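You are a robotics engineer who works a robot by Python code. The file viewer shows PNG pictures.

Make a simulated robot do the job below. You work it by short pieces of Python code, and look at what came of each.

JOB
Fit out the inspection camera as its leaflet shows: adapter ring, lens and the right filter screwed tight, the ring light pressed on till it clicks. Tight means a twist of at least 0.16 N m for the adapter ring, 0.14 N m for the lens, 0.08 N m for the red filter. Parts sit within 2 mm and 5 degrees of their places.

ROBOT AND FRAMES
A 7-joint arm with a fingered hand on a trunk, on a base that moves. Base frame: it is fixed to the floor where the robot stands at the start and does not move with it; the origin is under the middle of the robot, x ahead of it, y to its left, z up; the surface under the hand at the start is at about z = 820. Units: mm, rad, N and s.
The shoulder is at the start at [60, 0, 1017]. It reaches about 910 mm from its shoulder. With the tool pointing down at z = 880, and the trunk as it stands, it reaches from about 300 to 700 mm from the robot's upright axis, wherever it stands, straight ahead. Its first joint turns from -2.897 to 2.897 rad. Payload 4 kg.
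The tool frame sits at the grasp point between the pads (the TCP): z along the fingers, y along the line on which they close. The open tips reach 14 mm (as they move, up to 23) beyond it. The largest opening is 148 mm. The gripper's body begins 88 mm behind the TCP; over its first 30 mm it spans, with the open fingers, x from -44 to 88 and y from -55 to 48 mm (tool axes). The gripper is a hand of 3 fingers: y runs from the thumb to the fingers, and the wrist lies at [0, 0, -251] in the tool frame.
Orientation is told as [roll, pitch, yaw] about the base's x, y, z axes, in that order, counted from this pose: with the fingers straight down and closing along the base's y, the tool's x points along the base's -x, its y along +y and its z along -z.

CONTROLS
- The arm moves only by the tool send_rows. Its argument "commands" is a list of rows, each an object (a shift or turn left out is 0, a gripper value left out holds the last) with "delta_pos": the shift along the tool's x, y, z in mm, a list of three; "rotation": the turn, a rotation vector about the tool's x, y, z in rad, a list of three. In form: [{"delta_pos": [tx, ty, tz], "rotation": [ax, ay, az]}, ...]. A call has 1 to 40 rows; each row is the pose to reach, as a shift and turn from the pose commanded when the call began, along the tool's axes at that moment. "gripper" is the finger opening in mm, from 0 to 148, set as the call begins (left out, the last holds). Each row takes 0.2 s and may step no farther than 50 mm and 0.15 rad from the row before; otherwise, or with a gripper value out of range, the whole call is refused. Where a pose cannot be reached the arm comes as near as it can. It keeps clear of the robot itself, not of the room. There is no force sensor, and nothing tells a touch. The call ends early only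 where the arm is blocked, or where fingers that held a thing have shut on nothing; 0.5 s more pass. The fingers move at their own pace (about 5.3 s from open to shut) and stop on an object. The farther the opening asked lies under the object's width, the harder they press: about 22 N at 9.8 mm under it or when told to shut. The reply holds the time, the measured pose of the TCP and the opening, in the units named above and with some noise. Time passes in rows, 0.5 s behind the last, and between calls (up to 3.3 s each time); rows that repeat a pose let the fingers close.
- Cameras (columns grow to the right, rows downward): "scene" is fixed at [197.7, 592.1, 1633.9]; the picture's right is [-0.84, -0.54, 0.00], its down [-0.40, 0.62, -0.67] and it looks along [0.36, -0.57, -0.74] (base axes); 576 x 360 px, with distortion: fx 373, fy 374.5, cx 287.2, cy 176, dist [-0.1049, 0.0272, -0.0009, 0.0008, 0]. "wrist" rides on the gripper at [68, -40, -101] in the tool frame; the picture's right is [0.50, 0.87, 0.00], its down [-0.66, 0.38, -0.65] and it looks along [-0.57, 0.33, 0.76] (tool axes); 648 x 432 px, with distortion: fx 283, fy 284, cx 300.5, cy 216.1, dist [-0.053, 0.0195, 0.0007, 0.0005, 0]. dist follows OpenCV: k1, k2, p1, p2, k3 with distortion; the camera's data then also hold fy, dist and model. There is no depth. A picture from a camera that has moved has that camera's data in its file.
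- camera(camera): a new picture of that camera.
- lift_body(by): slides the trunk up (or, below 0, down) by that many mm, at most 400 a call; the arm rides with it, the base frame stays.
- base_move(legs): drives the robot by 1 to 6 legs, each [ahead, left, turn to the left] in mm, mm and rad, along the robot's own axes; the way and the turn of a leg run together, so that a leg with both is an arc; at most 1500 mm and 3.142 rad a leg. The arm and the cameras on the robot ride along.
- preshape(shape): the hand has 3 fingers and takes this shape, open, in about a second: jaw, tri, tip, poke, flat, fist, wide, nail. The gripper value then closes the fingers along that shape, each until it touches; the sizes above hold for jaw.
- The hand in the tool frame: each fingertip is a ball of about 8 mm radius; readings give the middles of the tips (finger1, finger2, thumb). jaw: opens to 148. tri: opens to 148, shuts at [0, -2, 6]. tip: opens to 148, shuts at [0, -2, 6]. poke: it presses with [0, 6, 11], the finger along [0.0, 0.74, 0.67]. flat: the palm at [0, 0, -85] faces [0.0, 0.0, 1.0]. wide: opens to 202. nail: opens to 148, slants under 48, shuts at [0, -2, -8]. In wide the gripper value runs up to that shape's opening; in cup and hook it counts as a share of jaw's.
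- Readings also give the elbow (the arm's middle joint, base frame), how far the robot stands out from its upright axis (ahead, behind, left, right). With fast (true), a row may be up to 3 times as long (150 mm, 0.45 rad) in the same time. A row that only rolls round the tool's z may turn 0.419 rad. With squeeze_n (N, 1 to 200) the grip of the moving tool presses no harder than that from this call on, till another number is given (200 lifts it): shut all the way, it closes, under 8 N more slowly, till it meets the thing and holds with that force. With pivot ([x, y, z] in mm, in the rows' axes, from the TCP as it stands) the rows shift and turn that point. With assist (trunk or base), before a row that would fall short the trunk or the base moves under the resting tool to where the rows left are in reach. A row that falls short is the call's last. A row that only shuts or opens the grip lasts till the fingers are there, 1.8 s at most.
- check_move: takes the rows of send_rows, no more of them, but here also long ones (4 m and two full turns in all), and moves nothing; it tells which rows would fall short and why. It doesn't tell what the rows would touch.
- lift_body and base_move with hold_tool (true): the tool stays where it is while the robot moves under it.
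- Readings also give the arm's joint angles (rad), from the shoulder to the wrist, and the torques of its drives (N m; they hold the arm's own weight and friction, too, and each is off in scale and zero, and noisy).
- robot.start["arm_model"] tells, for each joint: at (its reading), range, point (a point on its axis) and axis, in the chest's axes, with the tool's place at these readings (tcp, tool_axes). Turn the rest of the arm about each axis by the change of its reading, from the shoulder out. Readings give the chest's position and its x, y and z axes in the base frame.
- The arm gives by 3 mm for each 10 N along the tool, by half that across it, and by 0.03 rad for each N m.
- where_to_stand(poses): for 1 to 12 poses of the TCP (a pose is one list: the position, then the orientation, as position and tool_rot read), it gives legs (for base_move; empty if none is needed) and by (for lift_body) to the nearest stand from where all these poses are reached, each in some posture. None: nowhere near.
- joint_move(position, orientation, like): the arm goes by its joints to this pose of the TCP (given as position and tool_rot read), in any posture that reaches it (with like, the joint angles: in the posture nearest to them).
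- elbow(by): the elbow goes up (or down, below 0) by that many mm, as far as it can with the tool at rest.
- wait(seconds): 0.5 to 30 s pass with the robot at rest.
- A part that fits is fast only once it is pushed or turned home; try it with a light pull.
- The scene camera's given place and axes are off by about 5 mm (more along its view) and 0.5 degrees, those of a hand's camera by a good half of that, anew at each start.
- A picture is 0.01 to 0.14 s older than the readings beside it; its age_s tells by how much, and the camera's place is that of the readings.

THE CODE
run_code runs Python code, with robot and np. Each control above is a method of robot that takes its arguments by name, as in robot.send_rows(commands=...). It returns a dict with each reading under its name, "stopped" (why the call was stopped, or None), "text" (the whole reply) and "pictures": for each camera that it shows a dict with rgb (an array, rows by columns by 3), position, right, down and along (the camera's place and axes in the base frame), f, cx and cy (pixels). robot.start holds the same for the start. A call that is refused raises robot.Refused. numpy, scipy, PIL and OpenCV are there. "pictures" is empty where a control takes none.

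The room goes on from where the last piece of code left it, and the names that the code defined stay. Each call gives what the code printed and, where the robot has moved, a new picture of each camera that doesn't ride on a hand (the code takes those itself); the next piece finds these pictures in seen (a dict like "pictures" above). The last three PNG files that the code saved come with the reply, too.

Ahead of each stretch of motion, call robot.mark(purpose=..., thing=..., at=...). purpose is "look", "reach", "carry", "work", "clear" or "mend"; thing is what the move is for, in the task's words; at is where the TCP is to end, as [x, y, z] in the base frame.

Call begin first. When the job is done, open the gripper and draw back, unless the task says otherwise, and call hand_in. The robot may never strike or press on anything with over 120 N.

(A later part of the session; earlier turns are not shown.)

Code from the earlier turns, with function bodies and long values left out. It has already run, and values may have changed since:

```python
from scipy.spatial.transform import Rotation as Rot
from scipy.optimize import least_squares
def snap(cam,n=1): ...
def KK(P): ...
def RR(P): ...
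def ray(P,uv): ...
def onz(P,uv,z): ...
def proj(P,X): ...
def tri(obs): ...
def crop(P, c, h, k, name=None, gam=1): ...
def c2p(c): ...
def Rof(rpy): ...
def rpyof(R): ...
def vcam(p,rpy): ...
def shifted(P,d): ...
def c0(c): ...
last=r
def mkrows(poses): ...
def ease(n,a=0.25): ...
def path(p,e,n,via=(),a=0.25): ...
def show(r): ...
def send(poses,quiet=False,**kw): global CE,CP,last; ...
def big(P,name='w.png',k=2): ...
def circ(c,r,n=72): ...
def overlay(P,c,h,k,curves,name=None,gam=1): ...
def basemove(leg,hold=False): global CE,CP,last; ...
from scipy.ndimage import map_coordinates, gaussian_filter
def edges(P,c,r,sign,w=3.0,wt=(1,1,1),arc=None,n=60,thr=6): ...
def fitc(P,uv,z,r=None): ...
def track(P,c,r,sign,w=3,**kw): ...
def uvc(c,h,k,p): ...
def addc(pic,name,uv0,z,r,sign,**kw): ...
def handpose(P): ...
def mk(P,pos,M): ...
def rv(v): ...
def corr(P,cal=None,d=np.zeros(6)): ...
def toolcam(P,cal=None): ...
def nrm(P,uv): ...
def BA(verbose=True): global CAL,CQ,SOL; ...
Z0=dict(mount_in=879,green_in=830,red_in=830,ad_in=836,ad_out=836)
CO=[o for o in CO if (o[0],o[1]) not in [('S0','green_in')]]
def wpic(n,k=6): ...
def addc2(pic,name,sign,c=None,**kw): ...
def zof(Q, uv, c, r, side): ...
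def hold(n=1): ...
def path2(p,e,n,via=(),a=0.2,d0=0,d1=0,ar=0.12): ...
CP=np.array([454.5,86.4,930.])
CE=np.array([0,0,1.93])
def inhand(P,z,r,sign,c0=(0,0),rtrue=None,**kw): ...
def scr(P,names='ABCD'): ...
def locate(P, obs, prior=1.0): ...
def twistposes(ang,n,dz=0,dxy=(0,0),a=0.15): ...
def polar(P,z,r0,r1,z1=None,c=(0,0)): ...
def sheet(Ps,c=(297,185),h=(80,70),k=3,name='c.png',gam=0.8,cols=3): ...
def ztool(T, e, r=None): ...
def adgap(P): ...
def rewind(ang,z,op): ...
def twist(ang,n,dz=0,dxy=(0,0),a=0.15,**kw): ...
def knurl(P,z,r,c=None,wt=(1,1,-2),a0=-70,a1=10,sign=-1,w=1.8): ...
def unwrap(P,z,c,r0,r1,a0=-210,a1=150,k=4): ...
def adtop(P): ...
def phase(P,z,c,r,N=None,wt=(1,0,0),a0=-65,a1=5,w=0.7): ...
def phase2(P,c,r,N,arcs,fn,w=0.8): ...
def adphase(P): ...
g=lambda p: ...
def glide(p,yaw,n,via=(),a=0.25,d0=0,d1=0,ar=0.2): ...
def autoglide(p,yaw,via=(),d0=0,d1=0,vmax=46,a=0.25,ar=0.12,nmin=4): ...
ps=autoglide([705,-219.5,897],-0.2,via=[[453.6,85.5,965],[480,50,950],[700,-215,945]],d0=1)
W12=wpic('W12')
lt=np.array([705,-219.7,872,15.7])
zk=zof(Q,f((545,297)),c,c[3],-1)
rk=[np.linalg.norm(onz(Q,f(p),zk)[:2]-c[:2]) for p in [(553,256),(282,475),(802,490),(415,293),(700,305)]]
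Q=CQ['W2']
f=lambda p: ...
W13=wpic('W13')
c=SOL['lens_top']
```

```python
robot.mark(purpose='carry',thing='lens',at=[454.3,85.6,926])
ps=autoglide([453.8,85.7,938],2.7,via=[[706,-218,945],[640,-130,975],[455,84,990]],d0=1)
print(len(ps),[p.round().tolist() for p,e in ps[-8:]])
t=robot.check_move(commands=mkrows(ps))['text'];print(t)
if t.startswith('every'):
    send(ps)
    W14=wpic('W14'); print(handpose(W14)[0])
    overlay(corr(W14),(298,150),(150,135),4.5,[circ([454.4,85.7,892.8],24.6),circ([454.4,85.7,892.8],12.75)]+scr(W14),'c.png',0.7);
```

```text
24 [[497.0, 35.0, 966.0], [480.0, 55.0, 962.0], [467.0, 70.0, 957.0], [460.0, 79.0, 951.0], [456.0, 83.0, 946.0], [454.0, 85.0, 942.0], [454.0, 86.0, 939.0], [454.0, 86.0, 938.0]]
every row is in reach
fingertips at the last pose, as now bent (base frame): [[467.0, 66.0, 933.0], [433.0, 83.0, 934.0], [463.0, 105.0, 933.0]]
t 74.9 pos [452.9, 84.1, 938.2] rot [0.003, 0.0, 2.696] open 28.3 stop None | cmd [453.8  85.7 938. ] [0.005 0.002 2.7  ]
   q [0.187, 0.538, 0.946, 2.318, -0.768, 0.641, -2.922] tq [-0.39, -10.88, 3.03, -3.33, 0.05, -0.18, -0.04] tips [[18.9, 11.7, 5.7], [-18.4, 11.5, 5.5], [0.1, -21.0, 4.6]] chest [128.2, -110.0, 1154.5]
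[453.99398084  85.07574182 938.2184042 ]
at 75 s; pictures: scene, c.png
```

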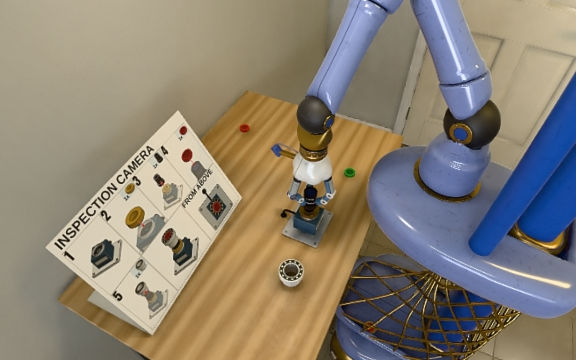

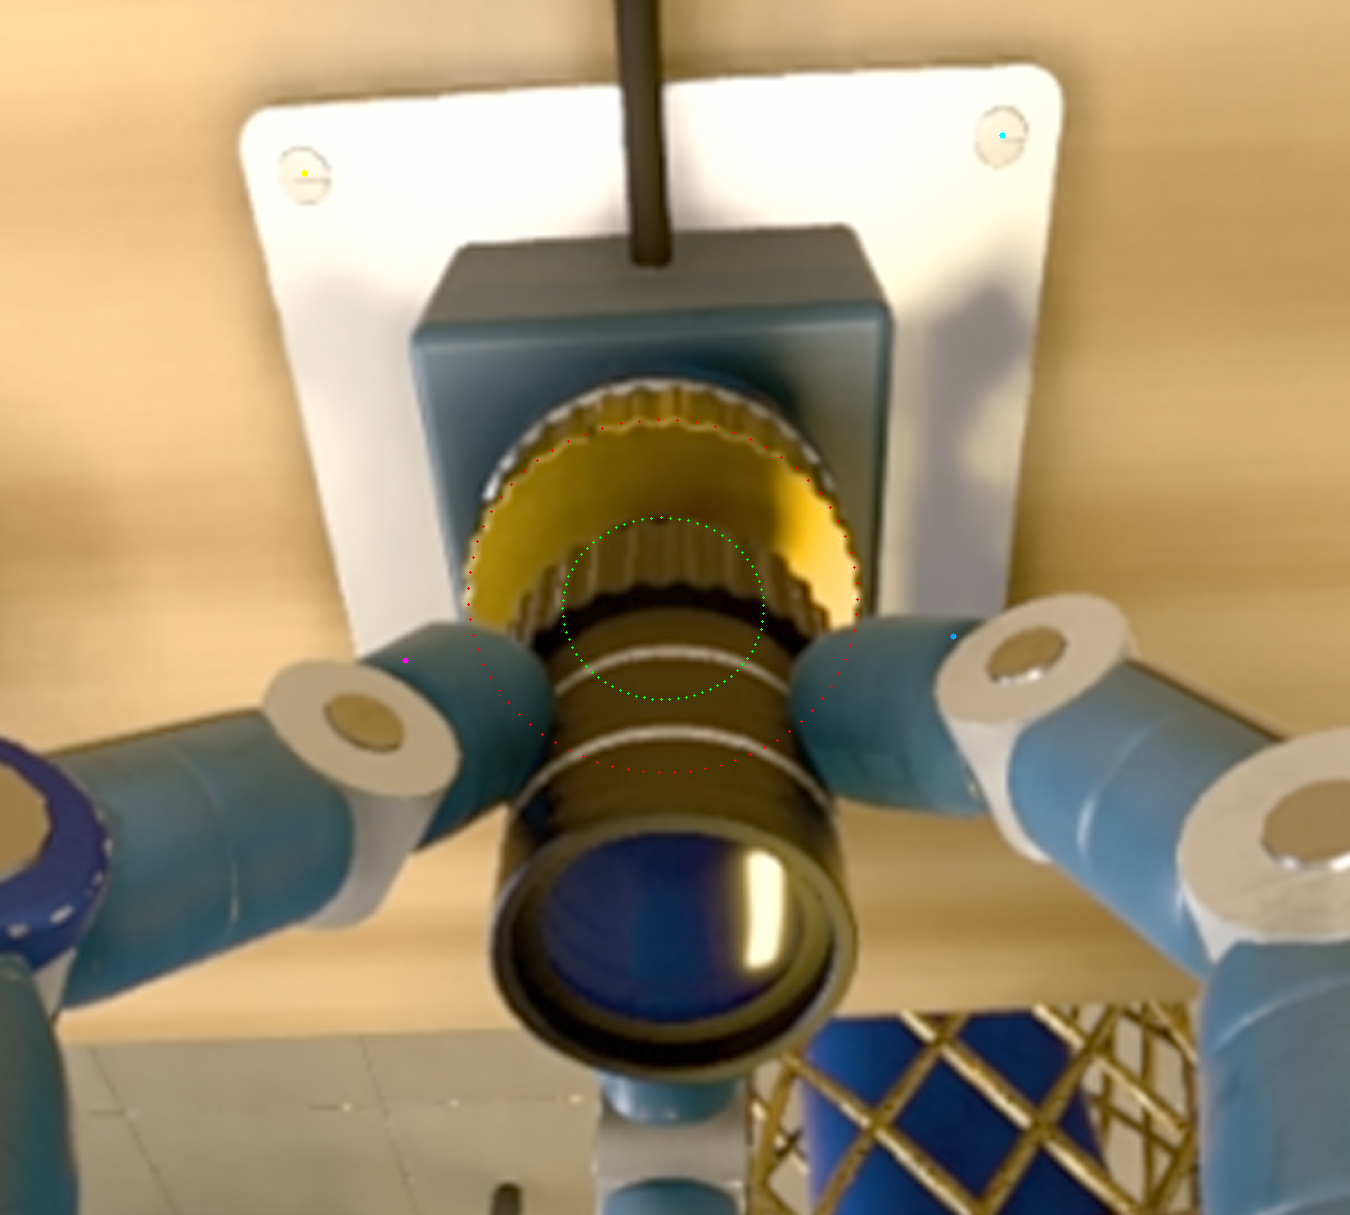

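```python
def ridge(P,c,r,w=3,arc=None,n=90):
    t=np.linspace(0,2*np.pi,n,endpoint=False)
    uv=proj(P,np.c_[c[0]+r*np.cos(t),c[1]+r*np.sin(t),np.full(n,c[2])]); T=np.roll(uv,-1,0)-np.roll(uv,1,0); N=np.c_[T[:,1],-T[:,0]]; N/=np.linalg.norm(N,axis=1)[:,None]
    N*=np.sign(((uv-uv.mean(0))*N).sum(1))[:,None]; g=gaussian_filter(P['rgb'].mean(2),.6); s=np.arange(-w,w+.01,.1); out=[]
    for u,nn in zip(uv,N):
        if arc and not arc(u,nn): continue
        q=u+s[:,None]*nn; v=map_coordinates(g,[q[:,1],q[:,0]],order=3); i=v.argmax()
        if 3<i<len(s)-4 and v[i]-max(v[0],v[-1])>15: out.append(q[i])
    return np.array(out)
def lensobs(P,ztop,xy=(0,0),w=5):
    T=toolcam(P)
    a=edges(T,[*xy,ztop],16.3,1,w,wt=(1,0,0),arc=lambda u,n:n[1]>0 and abs(u[0]-296)>19,n=90)
    b=ridge(T,[*xy,ztop+10.6],16.3,w,arc=lambda u,n:n[1]<-.65); c=ridge(T,[*xy,ztop+24.9],16.3,w,arc=lambda u,n:n[1]<-.78)
    return [a,b,c]
def axres(T,obs,base,R,model):
    out=[]
    for e,(h,r_) in zip(obs,model):
        if len(e)==0: continue
        o=R.T@(T['position']-base); d=ray(T,e)@R; X=o+d*((h-o[2])/d[:,2])[:,None]; out.append(np.hypot(X[:,0],X[:,1])-r_)
    return np.concatenate(out)
o12=lensobs(W12,25.9,CQ['W12']['hand'][1].T[:2]@(SOL['lens_top'][:3]-CQ['W12']['hand'][0])); o13=lensobs(W13,-17.5); o14=lensobs(W14,-17.5,(-.3,.8))
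print([[len(e) for e in o] for o in (o12,o13,o14)])
Q3=CQ['W3'];c=SOL['lens_top']
o3=[[o for o in CO if o[:2]==('W3','lens_top')][0][2]]+[ridge(Q3,[*c[:2],z],16.3,2.5,arc=lambda u,n:n@[-.4,-.9]>.3) for z in (861.7,847.4)]
def f(x):
    model=[(0,x[3]),(-x[4],x[6]),(-x[5],x[6])]
    return np.r_[axres(CQ['W12'],o12,x[:3],np.eye(3),model),axres(Q3,o3,x[:3]+x[7:10],np.eye(3),model)*.5,axres(corr(W13),o13,x[:3]+x[10:13],np.eye(3),model),x[7:13]*.2,(x[6]-x[3])*.2]
s=least_squares(f,np.r_[c[:3],16.3,10.6,24.9,16.3,np.zeros(6)],loss='soft_l1',f_scale=.15);print(s.x.round(2),s.fun.std())
LM=[(0,s.x[3]),(s.x[4],s.x[6]),(s.x[5],s.x[6])]; ltz=s.x[2]
def lensfit(P,obs,z0,sz=0.5):
    T=toolcam(P); g=lambda x:np.r_[axres(T,obs,x[:3],rv([x[3],x[4],0]),LM),(x[2]-z0)*.2/sz]
    s=least_squares(g,[0,0,z0,0,0],loss='soft_l1',f_scale=.15,x_scale=[1,1,1,.02,.02]); x=s.x; ax=rv([x[3],x[4],0])[:,2]; p,R=handpose(P)
    print('top',x[:3].round(2),'axis(tool)',ax.round(4),'foot',(x[:3]+ax*50.5).round(2),'sd',s.fun.std().round(3),'| base: axis',(R@ax).round(4),'foot',(p+R@(x[:3]+ax*50.5)).round(2)); return x[:3],ax
lensfit(W12,o12,898.2-ltz);lensfit(W13,o13,854.75-ltz);lt14,ax14=lensfit(W14,o14,854.75-ltz)
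f_=lambda p:uvc((298,150),(150,135),4.5,p)
Q14=locate(W14,[('C',f_((305,176))),('D',f_((1001,137)))])
e=edges(Q14,[454.4,85.7,892.8],24.6,-1,2.5,wt=(1,1,-2),arc=lambda u,n:n[1]<0.1 and abs(n[0])>.85,n=180);print(fitc(Q14,e,892.8),len(e))
```

```text
[[27, 25, 20], [32, 26, 20], [33, 26, 20]]
[ 705.34 -219.38  873.52   16.4    10.88   24.83   16.67   -0.29    0.49   -1.48   -0.11    0.49   -1.19] 0.05514402127595124
top [-0.74  1.08 24.68] axis(tool) [ 0.     -0.0004  1.    ] foot [-0.74  1.06 75.18] sd 0.038 | base: axis [-0.0014 -0.0001 -1.    ] foot [ 704.98 -218.76  822.83]
top [  0.84  -0.7  -17.59] axis(tool) [-0.0025  0.0027  1.    ] foot [ 0.71 -0.56 32.91] sd 0.071 | base: axis [ 0.0029  0.0014 -1.    ] foot [ 705.35 -218.83  821.82]
top [  0.62   0.63 -17.69] axis(tool) [-0.0105 -0.0195  0.9998] foot [ 0.09 -0.35 32.79] sd 0.6 | base: axis [-0.0025  0.0185 -0.9998] foot [454.18  85.24 905.42]
hand [454.33  85.1  938.48] [0.0038 0.0004 2.6943] d [ 0.34  0.02  0.26  0.   -0.19 -0.12]
(array([454.56655531,  85.8992595 , 892.8       ]), np.float64(24.885716106171436), np.float64(0.1546987750233383)) 34
at 75 s; pictures: none, as the robot has not moved
```

```python
T=toolcam(W14)
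a=edges(T,[0,1,-17.6],16.4,1,3,wt=(1,0,0),arc=lambda u,n:n[1]>-0.05 and abs(u[0]-296)>19 and not(u[0]>296 and u[1]>238),n=120)
o14=[a,o14[1],o14[2]]
lt14,ax14=lensfit(W14,o14,-17.6)
R_=Rot.align_vectors([ax14],[[0,0,1]])[0].as_matrix()
print(axres(T,o14,lt14,R_,LM).round(1))
overlay(T,(298,190),(80,85),6,[lt14+circ([0,0,h],r_)@R_.T for h,r_ in LM+[(33.3,19.9),(47.3,19.9)]],'c.png',0.6);
```

```text
top [  0.8    0.56 -18.01] axis(tool) [-0.0076 -0.011   0.9999] foot [ 0.42  0.01 32.49] sd 0.055 | base: axis [-0.0035  0.0096 -0.9999] foot [454.32  84.77 905.73]
[-0.   0.   0.   0.1 -0.   0.   0.   0.   0.  -0.  -0.   0.  -0.   0.   0.1  0.  -0.  -0.  -0.1  0.   0.1  0.   0.   0.   0.  -0.  -0.  -0.1 -0.1 -0.1 -0.
 -0.1 -0.1 -0.1 -0.1 -0.1 -0.   0.  -0.   0.1  0.  -0.   0.1  0.1  0.1  0.1  0.1 -0.  -0.   0.  -0.   0.  -0.  -0.   0.1  0.   0.  -0.  -0.  -0.1 -0.  -0.
 -0.   0.1  0.1  0.1  0.1 -0.  -0.1 -0.1 -0.1  0.   0.1  0.1  0.1  0. ]
at 75 s; pictures: c.png
```

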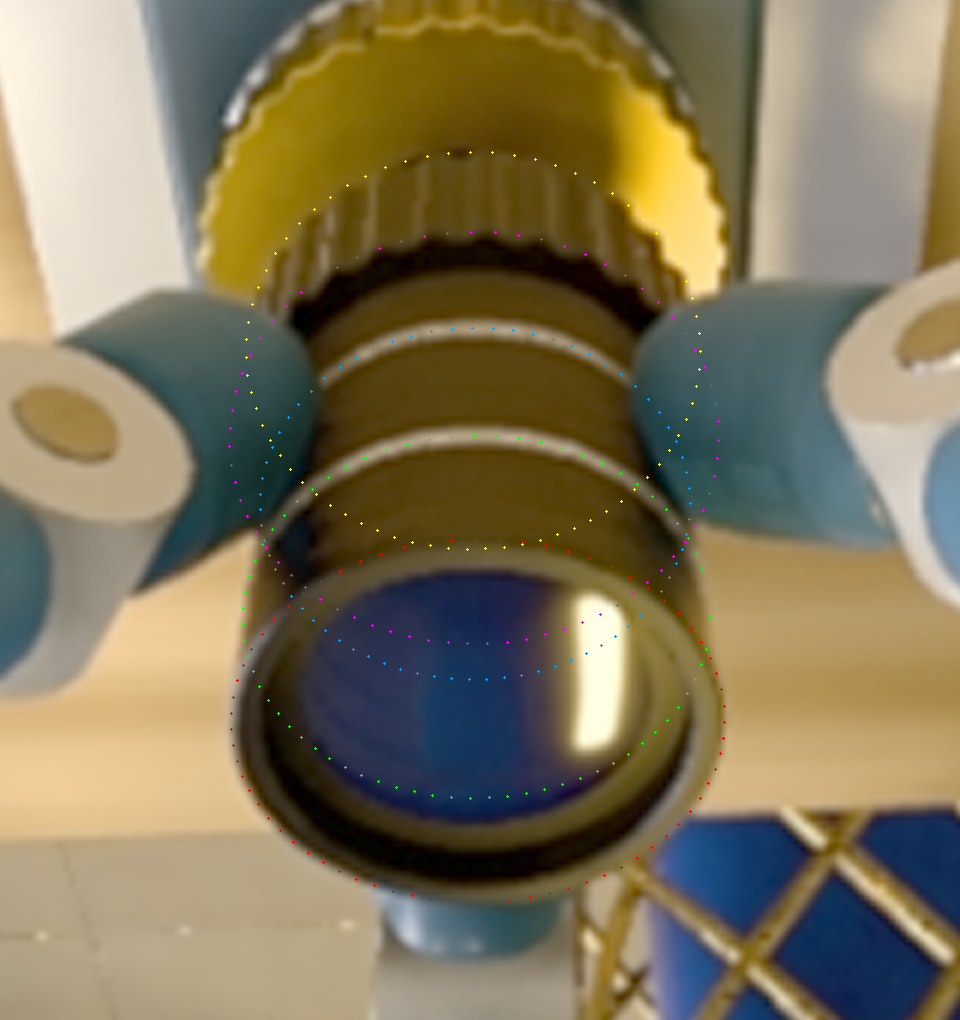

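```python
robot.mark(purpose='carry',thing='lens',at=[454.3,85.9,924])
send([([453.8,86.6,z],CE.copy()) for z in [935.5,931.5,928,925.5,923.5,922]])
W15=wpic('W15'); print(handpose(W15)[0])
def lensobs2(P,ztop=-17.6,xy=(0,.5),w=4):
    T=toolcam(P)
    a=edges(T,[*xy,ztop],16.4,1,w,wt=(1,0,0),arc=lambda u,n:n[1]>-0.05 and abs(n[0])>.75,n=120)
    b=ridge(T,[*xy,ztop+10.8],16.6,w,arc=lambda u,n:n[1]<-.65); c=ridge(T,[*xy,ztop+24.9],16.6,w,arc=lambda u,n:n[1]<-.78)
    return [a,b,c]
lensfit(W15,lensobs2(W15),-17.6)
overlay(corr(W15),(298,150),(150,135),4.5,[circ([454.55,85.9,892.8],24.8)]+scr(W15),'c.png',0.7);
```

```text
t 76.1 pos [453.4, 85.5, 925.2] rot [0.003, 0.001, 2.702] open 28.5 stop None | cmd [453.8  86.6 922. ] [0.005 0.002 2.7  ]
   q [0.19, 0.604, 0.956, 2.32, -0.883, 0.648, -2.831] tq [-0.31, -8.81, 1.95, -2.25, -0.18, -0.1, -0.02] tips [[18.9, 11.7, 5.7], [-18.4, 11.5, 5.5], [0.1, -21.0, 4.6]] chest [127.9, -110.2, 1154.8]
[453.76033209  86.19084114 925.6971182 ]
top [  0.6    0.5  -18.29] axis(tool) [-0.0054 -0.0107  0.9999] foot [ 0.33 -0.04 32.2 ] sd 0.071 | base: axis [ 0.0001  0.0079 -1.    ] foot [454.09  85.95 893.49]
at 76 s; pictures: scene, c.png
```

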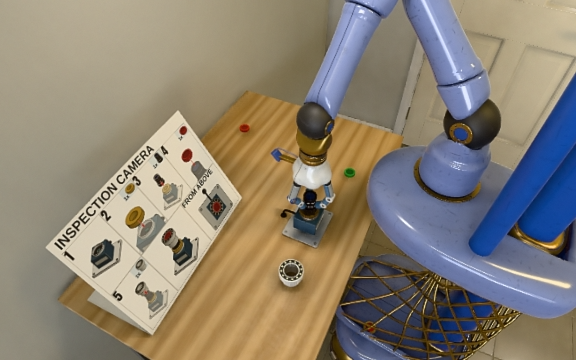

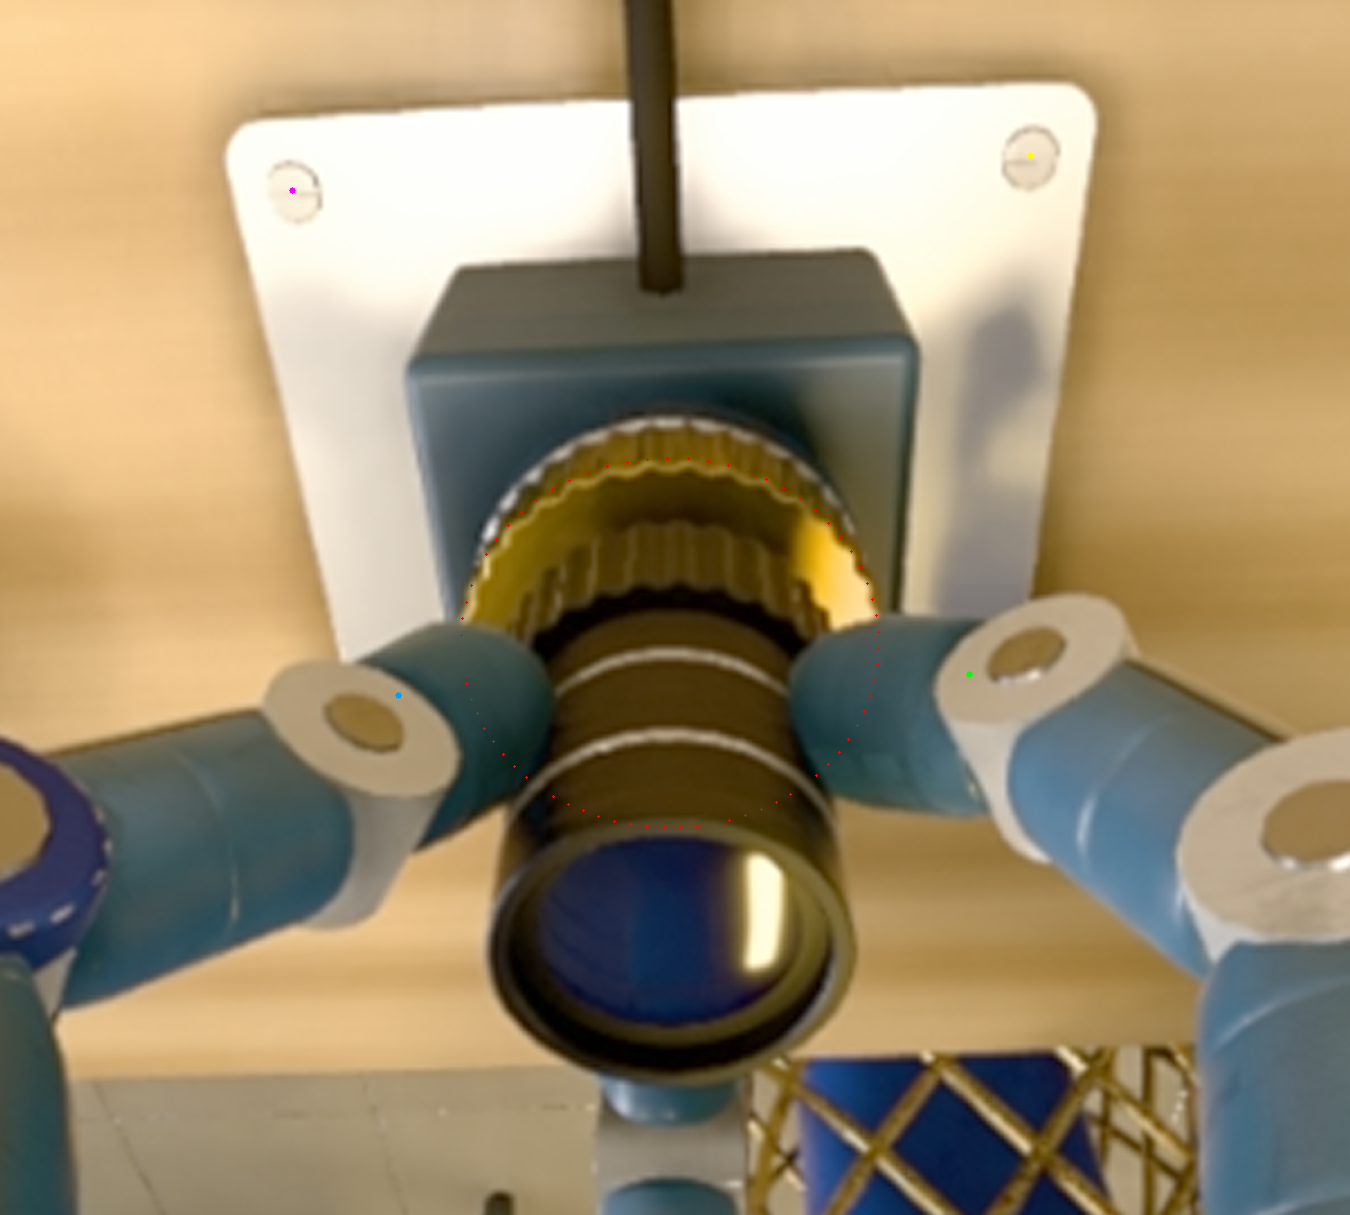

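```python
robot.mark(purpose='work',thing='lens',at=[454.3,85.8,922])
SHOTS=[W15]
for i in range(2):
    r_,p,lag=twist(3.7,12,0.3,dxy=(0,-0.5) if i==0 else (0,0))
    try: lensfit(SHOTS[-1],lensobs2(SHOTS[-1],-18.3),-18.3,1.5)
    except Exception as ex: print(ex)
    if r_['stopped'] or abs(r_['joint torques'][6]+0.02)>0.13: break
sheet(SHOTS,c=(297,180),h=(78,90),k=3,cols=3,gam=.7)
```

```text
t 79.0 yaw -1.0 pos [454.1  84.5 923.8] cmdz 921.7 lag -0.0036 q7 0.138 tq [-1.84, -9.52, 1.37, -2.94, 0.28, -0.47, -0.01] open 28.7 tips [[18.9, 11.7, 5.7], [-18.4, 11.5, 5.5], [0.1, -21.0, 4.6]]
top [  0.09   0.3  -18.58] axis(tool) [0.0055 0.0003 1.    ] foot [ 0.36  0.32 31.92] sd 0.04 | base: axis [ 0.0019  0.0009 -1.    ] foot [454.31  84.81 891.91]
t 81.9 yaw -4.7 pos [455.   86.  924.2] cmdz 921.4 lag -0.0047 q7 2.932 tq [-0.94, -8.36, -2.21, -1.2, -0.26, 0.34, 0.01] open 28.7 tips [[19.4, 11.2, 5.0], [-18.4, 11.5, 5.5], [0.1, -21.0, 4.6]]
top [ -0.02   0.63 -17.7 ] axis(tool) [0.0142 0.0156 0.9998] foot [ 0.7   1.42 32.79] sd 0.419 | base: axis [-0.0095 -0.0115 -0.9999] foot [453.78  85.42 891.38]
at 82 s; pictures: scene, c.png
```

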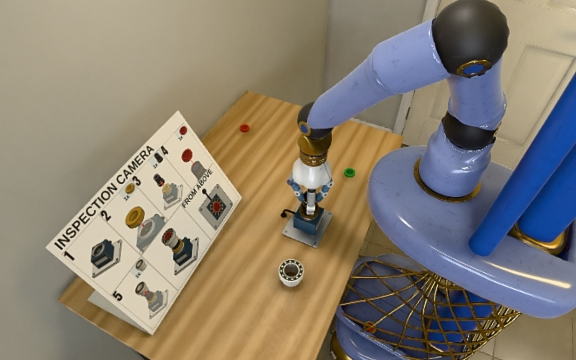

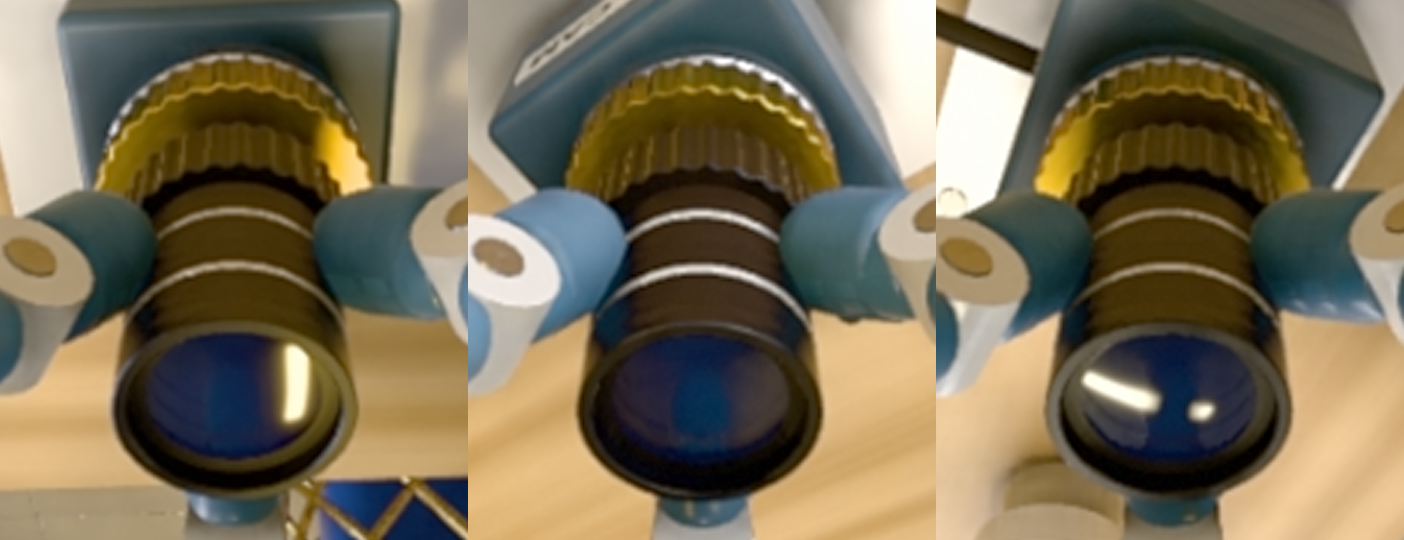

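```python
def lensz(P):
    T=toolcam(P); o=lensobs2(P,-18,w=6); z=[np.median([zof(T,u,(0,0),16.67,-1) for u in e if abs(u[0]-297)<15])-h for e,h in zip(o[1:],(10.88,24.83))]
    zt=np.mean(z); p=handpose(P)[0]
    ph=phase(P,zt+33.3,(0,0),19.6,30,wt=(1,1,1),a0=-70,a1=10)
    print('   lens top in tool',round(zt,2),'base z',round(p[2]-zt,2),'phase',ph); return zt
for P in SHOTS: lensz(P)
rewind(6.9,922.6,42)
SHOTS=[wpic('W16',3)]; lensz(SHOTS[0])
for i,(a_,n_) in enumerate([(2.7,9),(2.18,8),(2.0,7)]):
    r_,p,lag=twist(a_,n_,1.0 if i==0 else 0.3,**(dict(gripper=0,squeeze_n=12) if i==0 else {}))
    lensz(SHOTS[-1])
    if r_['stopped'] or abs(r_['joint torques'][6]+0.02)>0.12: break
sheet(SHOTS,c=(297,160),h=(70,60),k=5,cols=2,gam=.7)
```

```text
lens top in tool -17.75 base z 943.44 phase (np.float64(31.5), np.float64(-1.45))
   lens top in tool -18.59 base z 942.42 phase (np.float64(32.25), np.float64(-3.28))
   lens top in tool -18.19 base z 942.37 phase (np.float64(31.25), np.float64(-1.63))
t 87.1 pos [454.1, 85.2, 923.5] rot [-0.001, 0.006, 2.202] open 42.0 stop None | cmd [453.8  86.1 922.6] [0.003 0.004 2.2  ]
   q [-0.03, 0.487, 0.688, 2.323, -0.651, 0.524, -2.532] tq [-0.36, -10.96, 2.03, -3.17, 0.06, -0.18, -0.01] tips [[25.3, 14.7, 5.9], [-25.4, 14.5, 5.8], [0.6, -29.5, 5.5]] chest [128.2, -110.1, 1154.8]
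   lens top in tool -19.18 base z 942.63 phase (np.float64(32.0), np.float64(-5.29))
t 90.7 yaw -0.5 pos [454.4  84.8 922.2] cmdz 921.6 lag 0.0006 q7 -0.41 tq [-0.11, -12.63, 0.4, -4.15, 0.01, -0.27, -0.06] open 29.0 tips [[19.5, 9.5, 6.3], [-19.0, 11.0, 5.5], [-0.3, -21.1, 6.0]]
   lens top in tool -20.58 base z 942.73 phase (np.float64(32.25), np.float64(5.67))
t 92.7 yaw -2.68 pos [454.9  85.6 922.4] cmdz 921.3 lag -0.0012 q7 1.288 tq [-0.75, -12.58, -1.49, -3.86, 0.04, -0.13, -0.07] open 29.0 tips [[19.4, 11.1, 6.1], [-18.6, 9.8, 4.5], [0.2, -22.3, 6.4]]
   lens top in tool -20.97 base z 943.38 phase (np.float64(32.5), np.float64(-4.16))
t 94.5 yaw -4.68 pos [453.8  84.7 922.3] cmdz 921.0 lag -0.0036 q7 2.885 tq [-0.53, -11.24, -4.04, -3.96, 0.22, -0.13, 0.02] open 28.4 tips [[18.7, 9.2, 5.8], [-18.4, 10.5, 5.5], [0.2, -22.3, 6.4]]
   lens top in tool -20.0 base z 942.32 phase (np.float64(31.25), np.float64(5.23))
at 94 s; pictures: scene, c.png
```

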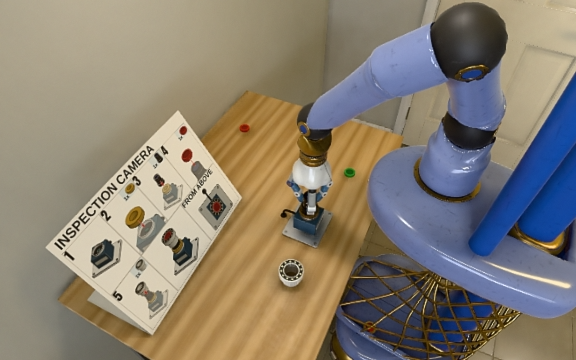

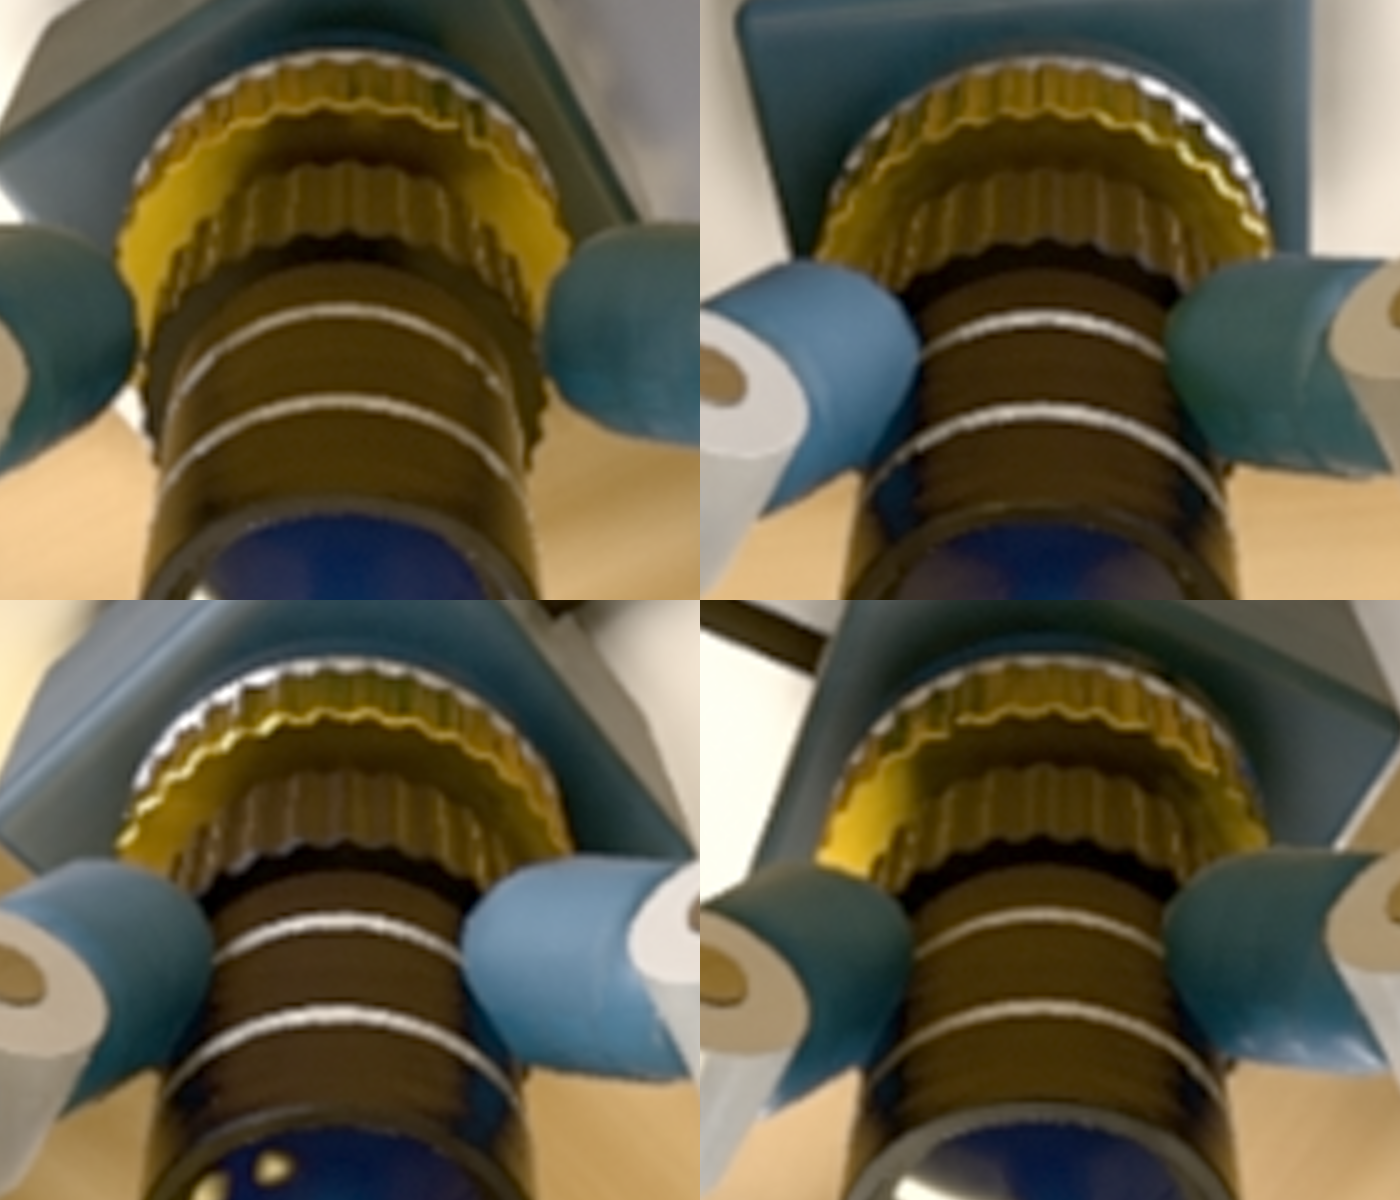

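```python
def lensh(P,verbose=True):
    T=toolcam(P); p=handpose(P)[0]; zm=p[2]-880.6
    e2=edges(T,[0,0,zm],25.1,-1,3.,wt=(0,0,1),arc=lambda u,n:abs(u[0]-297)<28 and n[1]<0,n=180)
    X=onz(T,e2,zm)[:,:2]; c=least_squares(lambda q:np.linalg.norm(X-q,axis=1)-25.1,[0,0],loss='soft_l1',f_scale=.15).x
    o=lensobs2(P,p[2]-942,xy=c,w=5); z=[np.median([zof(T,u,c,16.67,-1) for u in e if abs(u[0]-297)<15])-h for e,h in zip(o[1:],(10.88,24.83))]
    zt=np.mean(z); ph=phase(P,zt+33.3,c,19.6,32,wt=(1,1,1),a0=-70,a1=10)
    pa=phase(P,zm-12.2,c,24.6,36,wt=(1,1,1),a0=-70,a1=10)
    print('   centre',c.round(2),len(e2),'lens top z',round(p[2]-zt,2),'phase',ph,'adapter phase',round((pa[1]-np.degrees(P['r']['tool_rot'][2]))%10,1)); return ph[1]
for P in [W15]+SHOTS: lensh(P)
```

```text
centre [0.48 0.12] 36 lens top z 944.04 phase (np.float64(31.5), np.float64(-2.42)) adapter phase 7.5
   centre [-0.15 -0.33] 36 lens top z 942.66 phase (np.float64(32.0), np.float64(-3.85)) adapter phase 4.0
   centre [-0.06 -0.03] 33 lens top z 942.66 phase (np.float64(32.25), np.float64(5.61)) adapter phase 2.5
   centre [-0.52 -0.26] 36 lens top z 942.83 phase (np.float64(32.25), np.float64(-2.89)) adapter phase 7.7
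   centre [ 0.01 -0.07] 36 lens top z 942.39 phase (np.float64(31.25), np.float64(5.05)) adapter phase 6.4
at 94 s; pictures: none, as the robot has not moved
```

```python
z_=CP[2]
send([([CP[0],CP[1],z],CE.copy()) for z in [923,925]])
P=wpic('W17',3); print(handpose(P)[0]); lensh(P)
sheet([SHOTS[-1],P],c=(297,160),h=(70,60),k=5,cols=2,gam=.7)
```

```text
t 95.1 pos [455.0, 84.1, 922.0] rot [0.001, -0.002, 1.605] open 28.5 stop None | cmd [453.8  86.1 925. ] [ 0.     0.005 -4.68 ]
   q [-1.543, 0.677, -1.058, 2.325, 0.995, 0.71, 2.841] tq [-0.38, -13.8, -5.65, -5.43, 0.43, -0.08, -0.03] tips [[18.8, 10.5, 5.6], [-19.8, 11.3, 5.7], [-0.1, -21.4, 6.4]] chest [128.6, -109.9, 1153.6]
[455.19403908  85.1427056  922.64557779]
   centre [ 0.04 -0.14] 36 lens top z 942.31 phase (np.float64(32.0), np.float64(5.38)) adapter phase 6.0
at 95 s; pictures: scene, c.png
```

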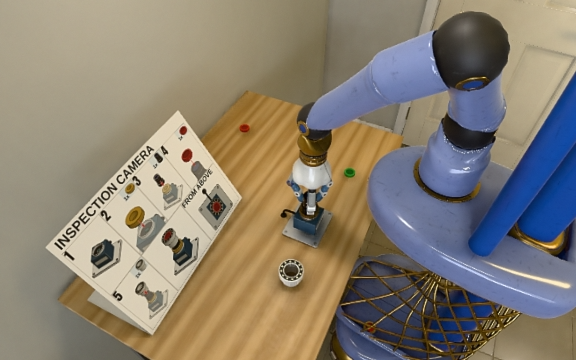

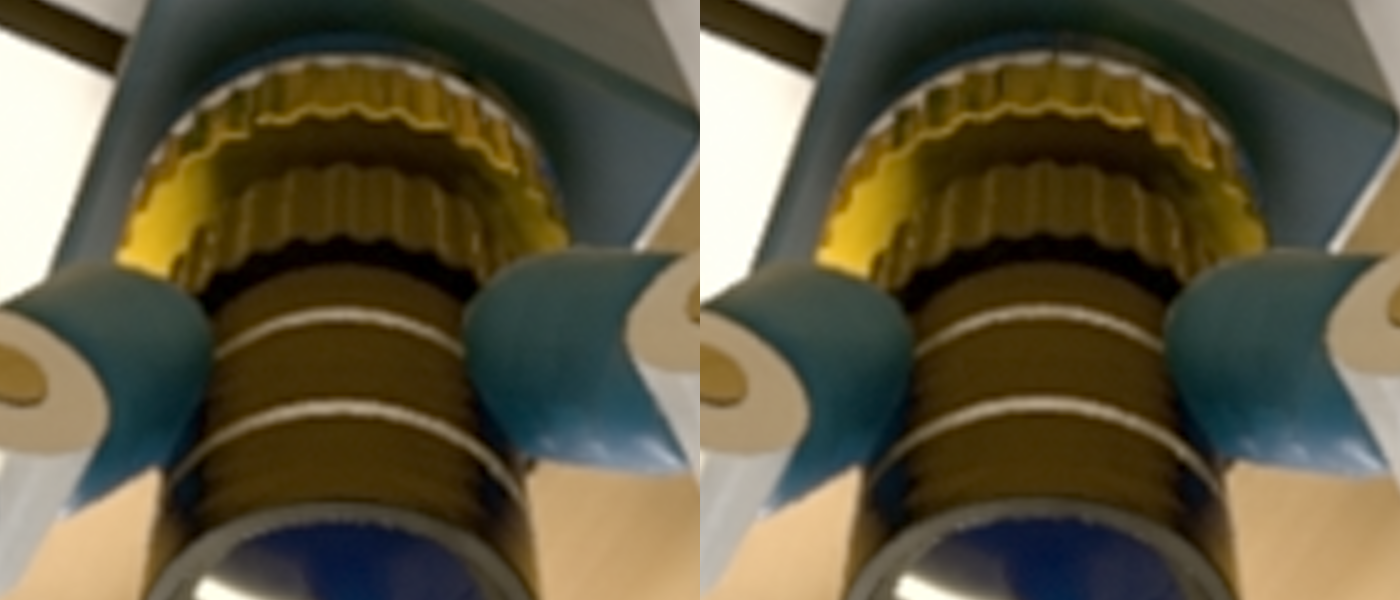

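```python
rewind(6.88,922.6,42)
SHOTS=[wpic('W18',3)]; ph0=lensh(SHOTS[0])
for i in range(5):
    r_,p,lag=twist(np.radians(73.125),5,1.2 if i==0 else 0.2,**(dict(gripper=0,squeeze_n=12,dxy=(0,-0.2)) if i==0 else {}))
    ph=lensh(SHOTS[-1]); slip=abs((ph-ph0+5.625)%11.25-5.625); ph0=ph
    if r_['stopped'] or abs(r_['joint torques'][6]+0.02)>0.11 or slip>3.6: break
sheet(SHOTS,c=(297,150),h=(60,45),k=4,cols=3,gam=.7)
```

```text
t 100.7 pos [454.2, 84.5, 922.9] rot [0.001, 0.007, 2.196] open 41.0 stop None | cmd [453.8  86.1 922.6] [0.003 0.004 2.2  ]
   q [-0.11, 0.454, 0.595, 2.325, -0.555, 0.499, -2.613] tq [-0.45, -11.03, 1.78, -3.35, 0.0, -0.06, -0.01] tips [[24.7, 14.0, 5.7], [-25.0, 13.6, 5.9], [0.5, -29.5, 5.1]] chest [128.1, -110.1, 1153.7]
   centre [ 0.15 -0.1 ] 36 lens top z 941.71 phase (np.float64(32.0), np.float64(3.97)) adapter phase 6.8
t 103.2 yaw 0.92 pos [454.6  85.6 922.9] cmdz 921.4 lag -0.0088 q7 -1.595 tq [-0.23, -10.39, 1.2, -3.21, -0.02, 0.01, -0.05] open 27.7 tips [[18.6, 11.0, 5.6], [-19.0, 11.2, 5.9], [-0.2, -20.6, 6.6]]
   centre [-0.26  0.03] 31 lens top z 941.82 phase (np.float64(31.75), np.float64(3.42)) adapter phase 6.3
t 104.8 yaw -0.35 pos [454.8  85.6 923.4] cmdz 921.2 lag -0.0056 q7 -0.604 tq [-0.04, -11.5, 0.13, -3.4, 0.0, -0.02, -0.01] open 27.5 tips [[18.8, 10.2, 5.3], [-19.0, 11.2, 5.9], [-0.2, -20.6, 6.6]]
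   centre [-0.16  0.24] 34 lens top z 941.97 phase (np.float64(31.75), np.float64(2.23)) adapter phase 2.7
t 106.3 yaw -1.63 pos [453.8  85.5 922.7] cmdz 921.0 lag -0.0102 q7 0.405 tq [-0.78, -12.06, -0.92, -4.36, 0.03, -0.66, -0.05] open 28.1 tips [[18.9, 10.9, 6.5], [-19.1, 11.2, 5.7], [-0.2, -20.6, 6.6]]
   centre [-0.42  0.  ] 36 lens top z 941.68 phase (np.float64(27.25), np.float64(3.25)) adapter phase 1.8
t 107.8 yaw -2.91 pos [455.2  86.1 923.1] cmdz 920.8 lag -0.0023 q7 1.391 tq [0.32, -9.4, -2.18, -2.65, -0.08, -0.62, -0.05] open 27.4 tips [[18.9, 10.9, 6.5], [-19.1, 11.2, 5.7], [-0.2, -20.6, 6.6]]
   centre [-0.56  0.26] 36 lens top z 941.7 phase (np.float64(32.5), np.float64(3.59)) adapter phase 7.1
t 109.4 yaw -4.18 pos [455.1  86.1 922.2] cmdz 920.6 lag -0.0027 q7 2.414 tq [-0.62, -9.27, -2.64, -2.72, 0.16, -0.09, -0.03] open 27.3 tips [[18.9, 10.9, 6.5], [-18.2, 10.9, 5.1], [-0.2, -20.6, 6.6]]
   centre [-0.08  0.53] 36 lens top z 940.91 phase (np.float64(31.75), np.float64(2.33)) adapter phase 6.1
at 109 s; pictures: scene, c.png
```

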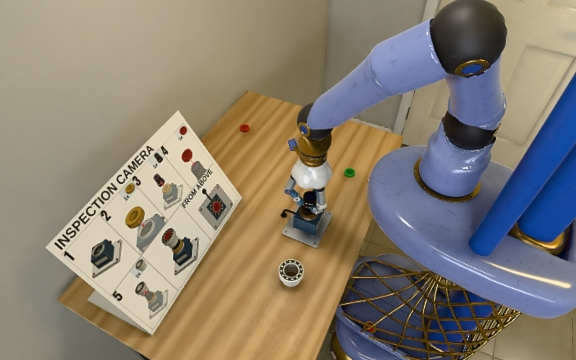

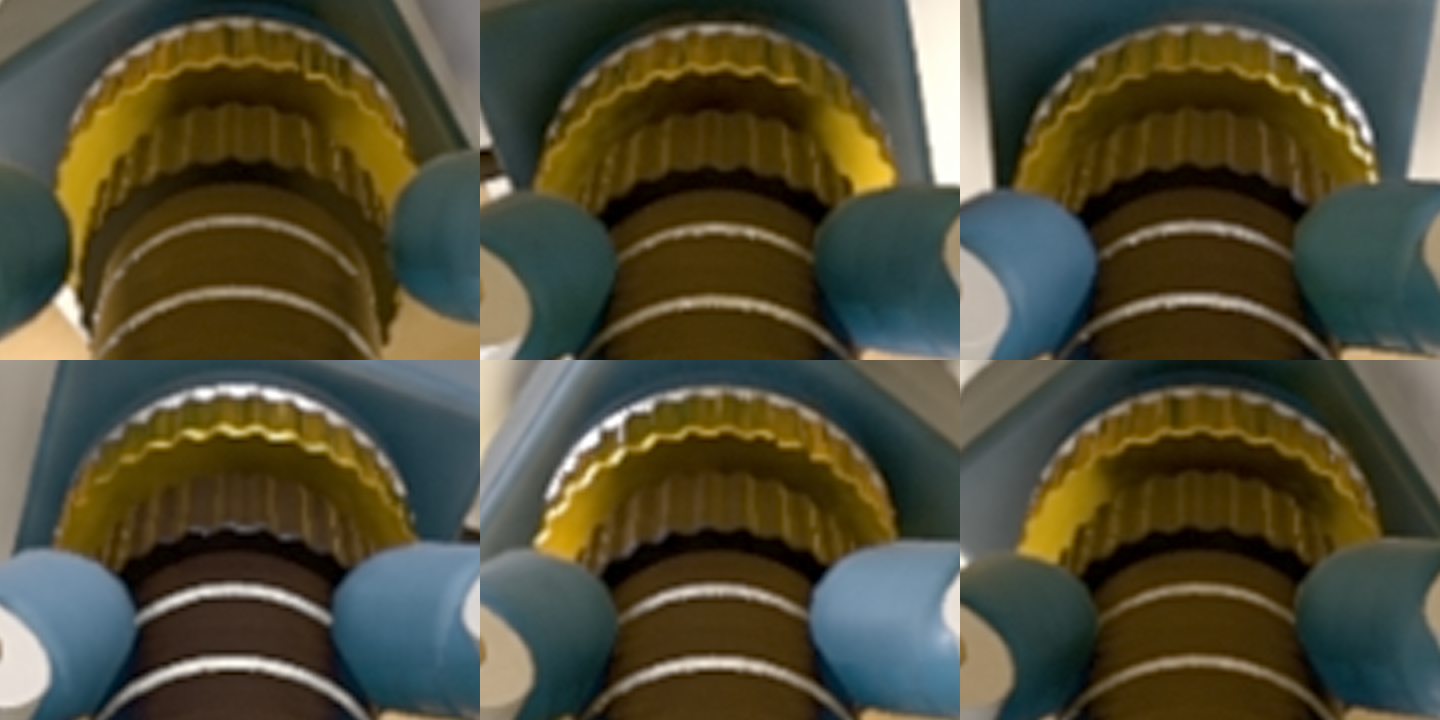

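```python
rewind(6.38,921.8,42)
SHOTS=[wpic('W19',3)]; ph0=lensh(SHOTS[0])
for i in range(5):
    r_,p,lag=twist(np.radians(73.125),5,1.0 if i==0 else 0.15,**(dict(gripper=0,squeeze_n=12) if i==0 else {}))
    ph=lensh(SHOTS[-1]); slip=abs((ph-ph0+5.625)%11.25-5.625); ph0=ph
    if r_['stopped'] or abs(r_['joint torques'][6]+0.02)>0.11 or slip>3.0: break
sheet(SHOTS,c=(297,150),h=(60,45),k=4,cols=3,gam=.7)
```

```text
t 114.5 pos [454.7, 85.2, 922.7] rot [0.004, 0.002, 2.203] open 42.5 stop None | cmd [453.8  85.9 921.8] [0.003 0.004 2.199]
   q [-0.103, 0.463, 0.599, 2.32, -0.557, 0.501, -2.623] tq [-0.37, -11.31, 1.96, -3.48, 0.02, -0.08, 0.04] tips [[24.9, 13.7, 6.0], [-24.9, 13.5, 6.0], [0.6, -29.4, 6.0]] chest [128.6, -108.8, 1154.5]
   centre [-0.64  0.36] 36 lens top z 941.7 phase (np.float64(31.5), np.float64(-2.65)) adapter phase 7.2
t 117.1 yaw 0.92 pos [455.   84.4 921.6] cmdz 920.8 lag -0.0019 q7 -1.595 tq [-0.78, -11.77, 0.77, -3.29, 0.07, -0.39, -0.04] open 29.2 tips [[18.5, 11.0, 5.1], [-18.9, 10.9, 6.8], [0.1, -21.0, 5.2]]
   centre [ 0.03 -0.15] 32 lens top z 941.36 phase (np.float64(31.75), np.float64(-4.42)) adapter phase 6.1
t 118.5 yaw -0.35 pos [454.5  85.  921.8] cmdz 920.6 lag -0.0003 q7 -0.607 tq [-0.5, -10.96, -0.12, -3.39, 0.06, -0.04, -0.03] open 29.4 tips [[18.2, 10.8, 4.8], [-18.9, 10.9, 6.8], [0.1, -21.0, 5.2]]
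   centre [-0.36 -0.18] 35 lens top z 941.37 phase (np.float64(31.75), np.float64(-3.41)) adapter phase 3.6
t 119.8 yaw -1.63 pos [454.5  85.1 921.9] cmdz 920.5 lag -0.0019 q7 0.4 tq [-0.95, -10.94, -0.72, -3.19, 0.13, 0.07, -0.02] open 29.4 tips [[18.2, 10.8, 4.8], [-18.9, 10.9, 6.8], [0.1, -21.0, 5.2]]
   centre [-0.5  -0.19] 36 lens top z 941.41 phase (np.float64(27.75), np.float64(-3.03)) adapter phase 2.0
t 121.2 yaw -2.91 pos [454.2  85.7 921.6] cmdz 920.4 lag 0.0033 q7 1.386 tq [-0.84, -10.62, -1.58, -1.87, 0.2, 0.56, 0.28] open 28.8 tips [[19.4, 5.6, 4.7], [-15.1, 15.8, 5.7], [0.1, -21.0, 5.2]]
   centre [-0.98 -0.38] 35 lens top z 941.18 phase (np.float64(32.75), np.float64(3.21)) adapter phase 0.5
at 121 s; pictures: scene, c.png
```

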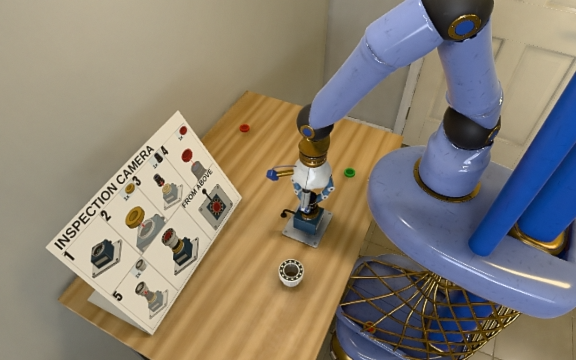

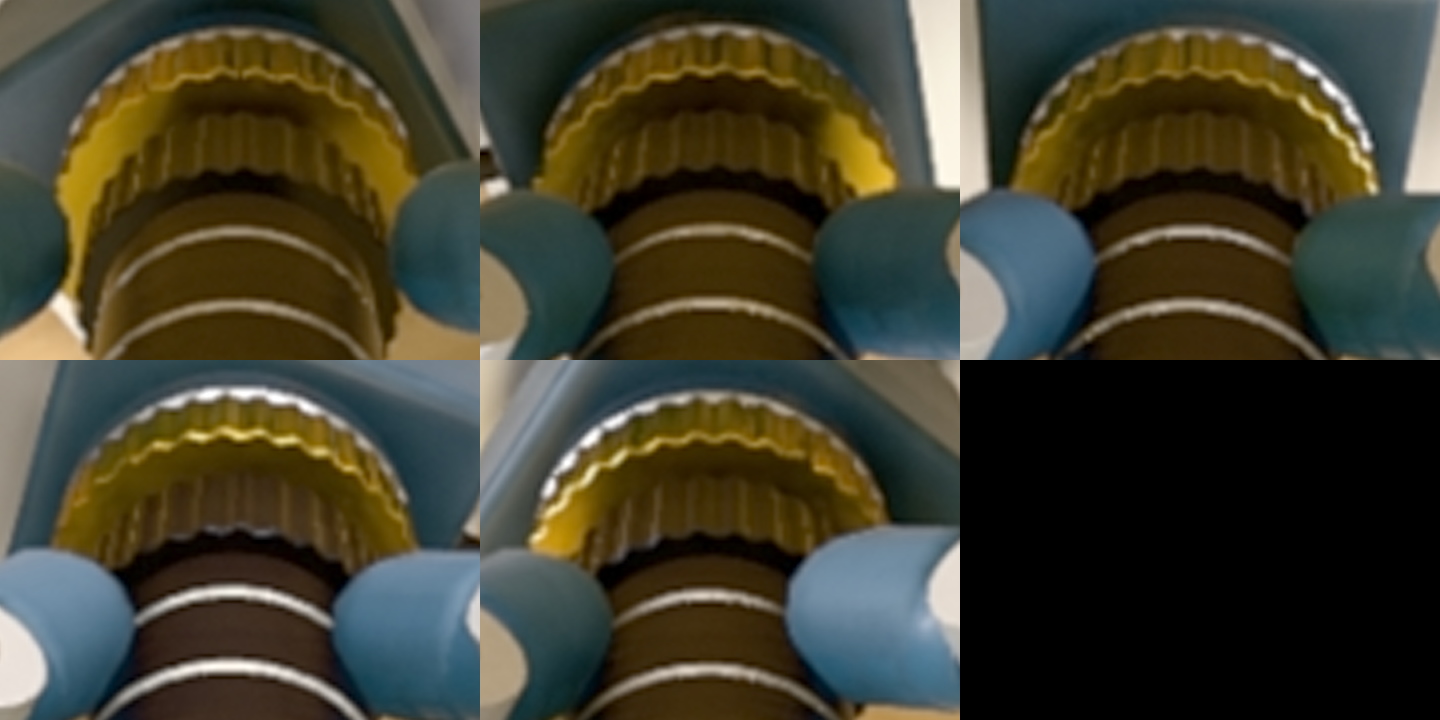

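```python
robot.mark(purpose='clear',thing='lens',at=[454,85.7,960])
send(hold(),gripper=46,quiet=True)
P=wpic('W20',4); lensh(P); print(handpose(P)[0],last['joint torques'])
robot.mark(purpose='reach',thing='red filter',at=[826,-128,836])
ps=autoglide([826.3,-127.6,858],-0.1,via=[[453.8,85.9,990],[453.8,85.9,1000],[530,40,990],[815,-122,930]],d0=1)
print(len(ps),[p.round().tolist() for p,e in ps[:9]])
t=robot.check_move(commands=mkrows(ps+[([826.3,-127.6,834],ps[-1][1])]))['text'];print(t)
ok=all(np.hypot(p[0]-453.8,p[1]-85.9)<3 or p[2]>960 or p[0]>540 for p,e in ps); print(ok)
if t.startswith('every') and ok:
    send(ps)
    W21=wpic('W21'); print(handpose(W21)[0])
    c=SOL['red_in']
    overlay(corr(W21),(298,175),(90,75),7,[circ(c,c[3]),circ(c,16.2)],'c.png',0.8);
```

```text
centre [-0.36 -0.34] 34 lens top z 940.96 phase (np.float64(32.75), np.float64(4.28)) adapter phase 1.0
[454.39583311  85.7030269  921.16694042] [-0.31, -11.12, -1.89, -3.29, 0.0, -0.12, -0.07]
25 [[454.0, 86.0, 922.0], [454.0, 86.0, 926.0], [454.0, 86.0, 933.0], [454.0, 86.0, 941.0], [455.0, 85.0, 951.0], [457.0, 84.0, 961.0], [461.0, 82.0, 970.0], [468.0, 78.0, 976.0], [478.0, 72.0, 980.0]]
every row is in reach
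fingertips at the last pose, as now bent (base frame): [[801.0, -111.0, 829.0], [854.0, -115.0, 828.0], [824.0, -159.0, 828.0]]
True
t 127.9 pos [825.8, -128.4, 858.9] rot [0.003, -0.002, -0.1] open 46.7 stop None | cmd [ 826.3 -127.6  858. ] [-0.005 -0.    -0.1  ]
   q [-0.016, 1.267, -0.12, 0.775, 0.131, 1.103, -1.552] tq [-0.33, -23.0, -0.54, -5.59, 0.0, -0.11, -0.01] tips [[26.7, 14.4, 4.8], [-25.7, 16.4, 6.4], [-0.3, -31.8, 6.1]] chest [127.5, -109.7, 1156.2]
[ 826.20670756 -128.27850676  858.46654067]
at 128 s; pictures: scene, c.png
```

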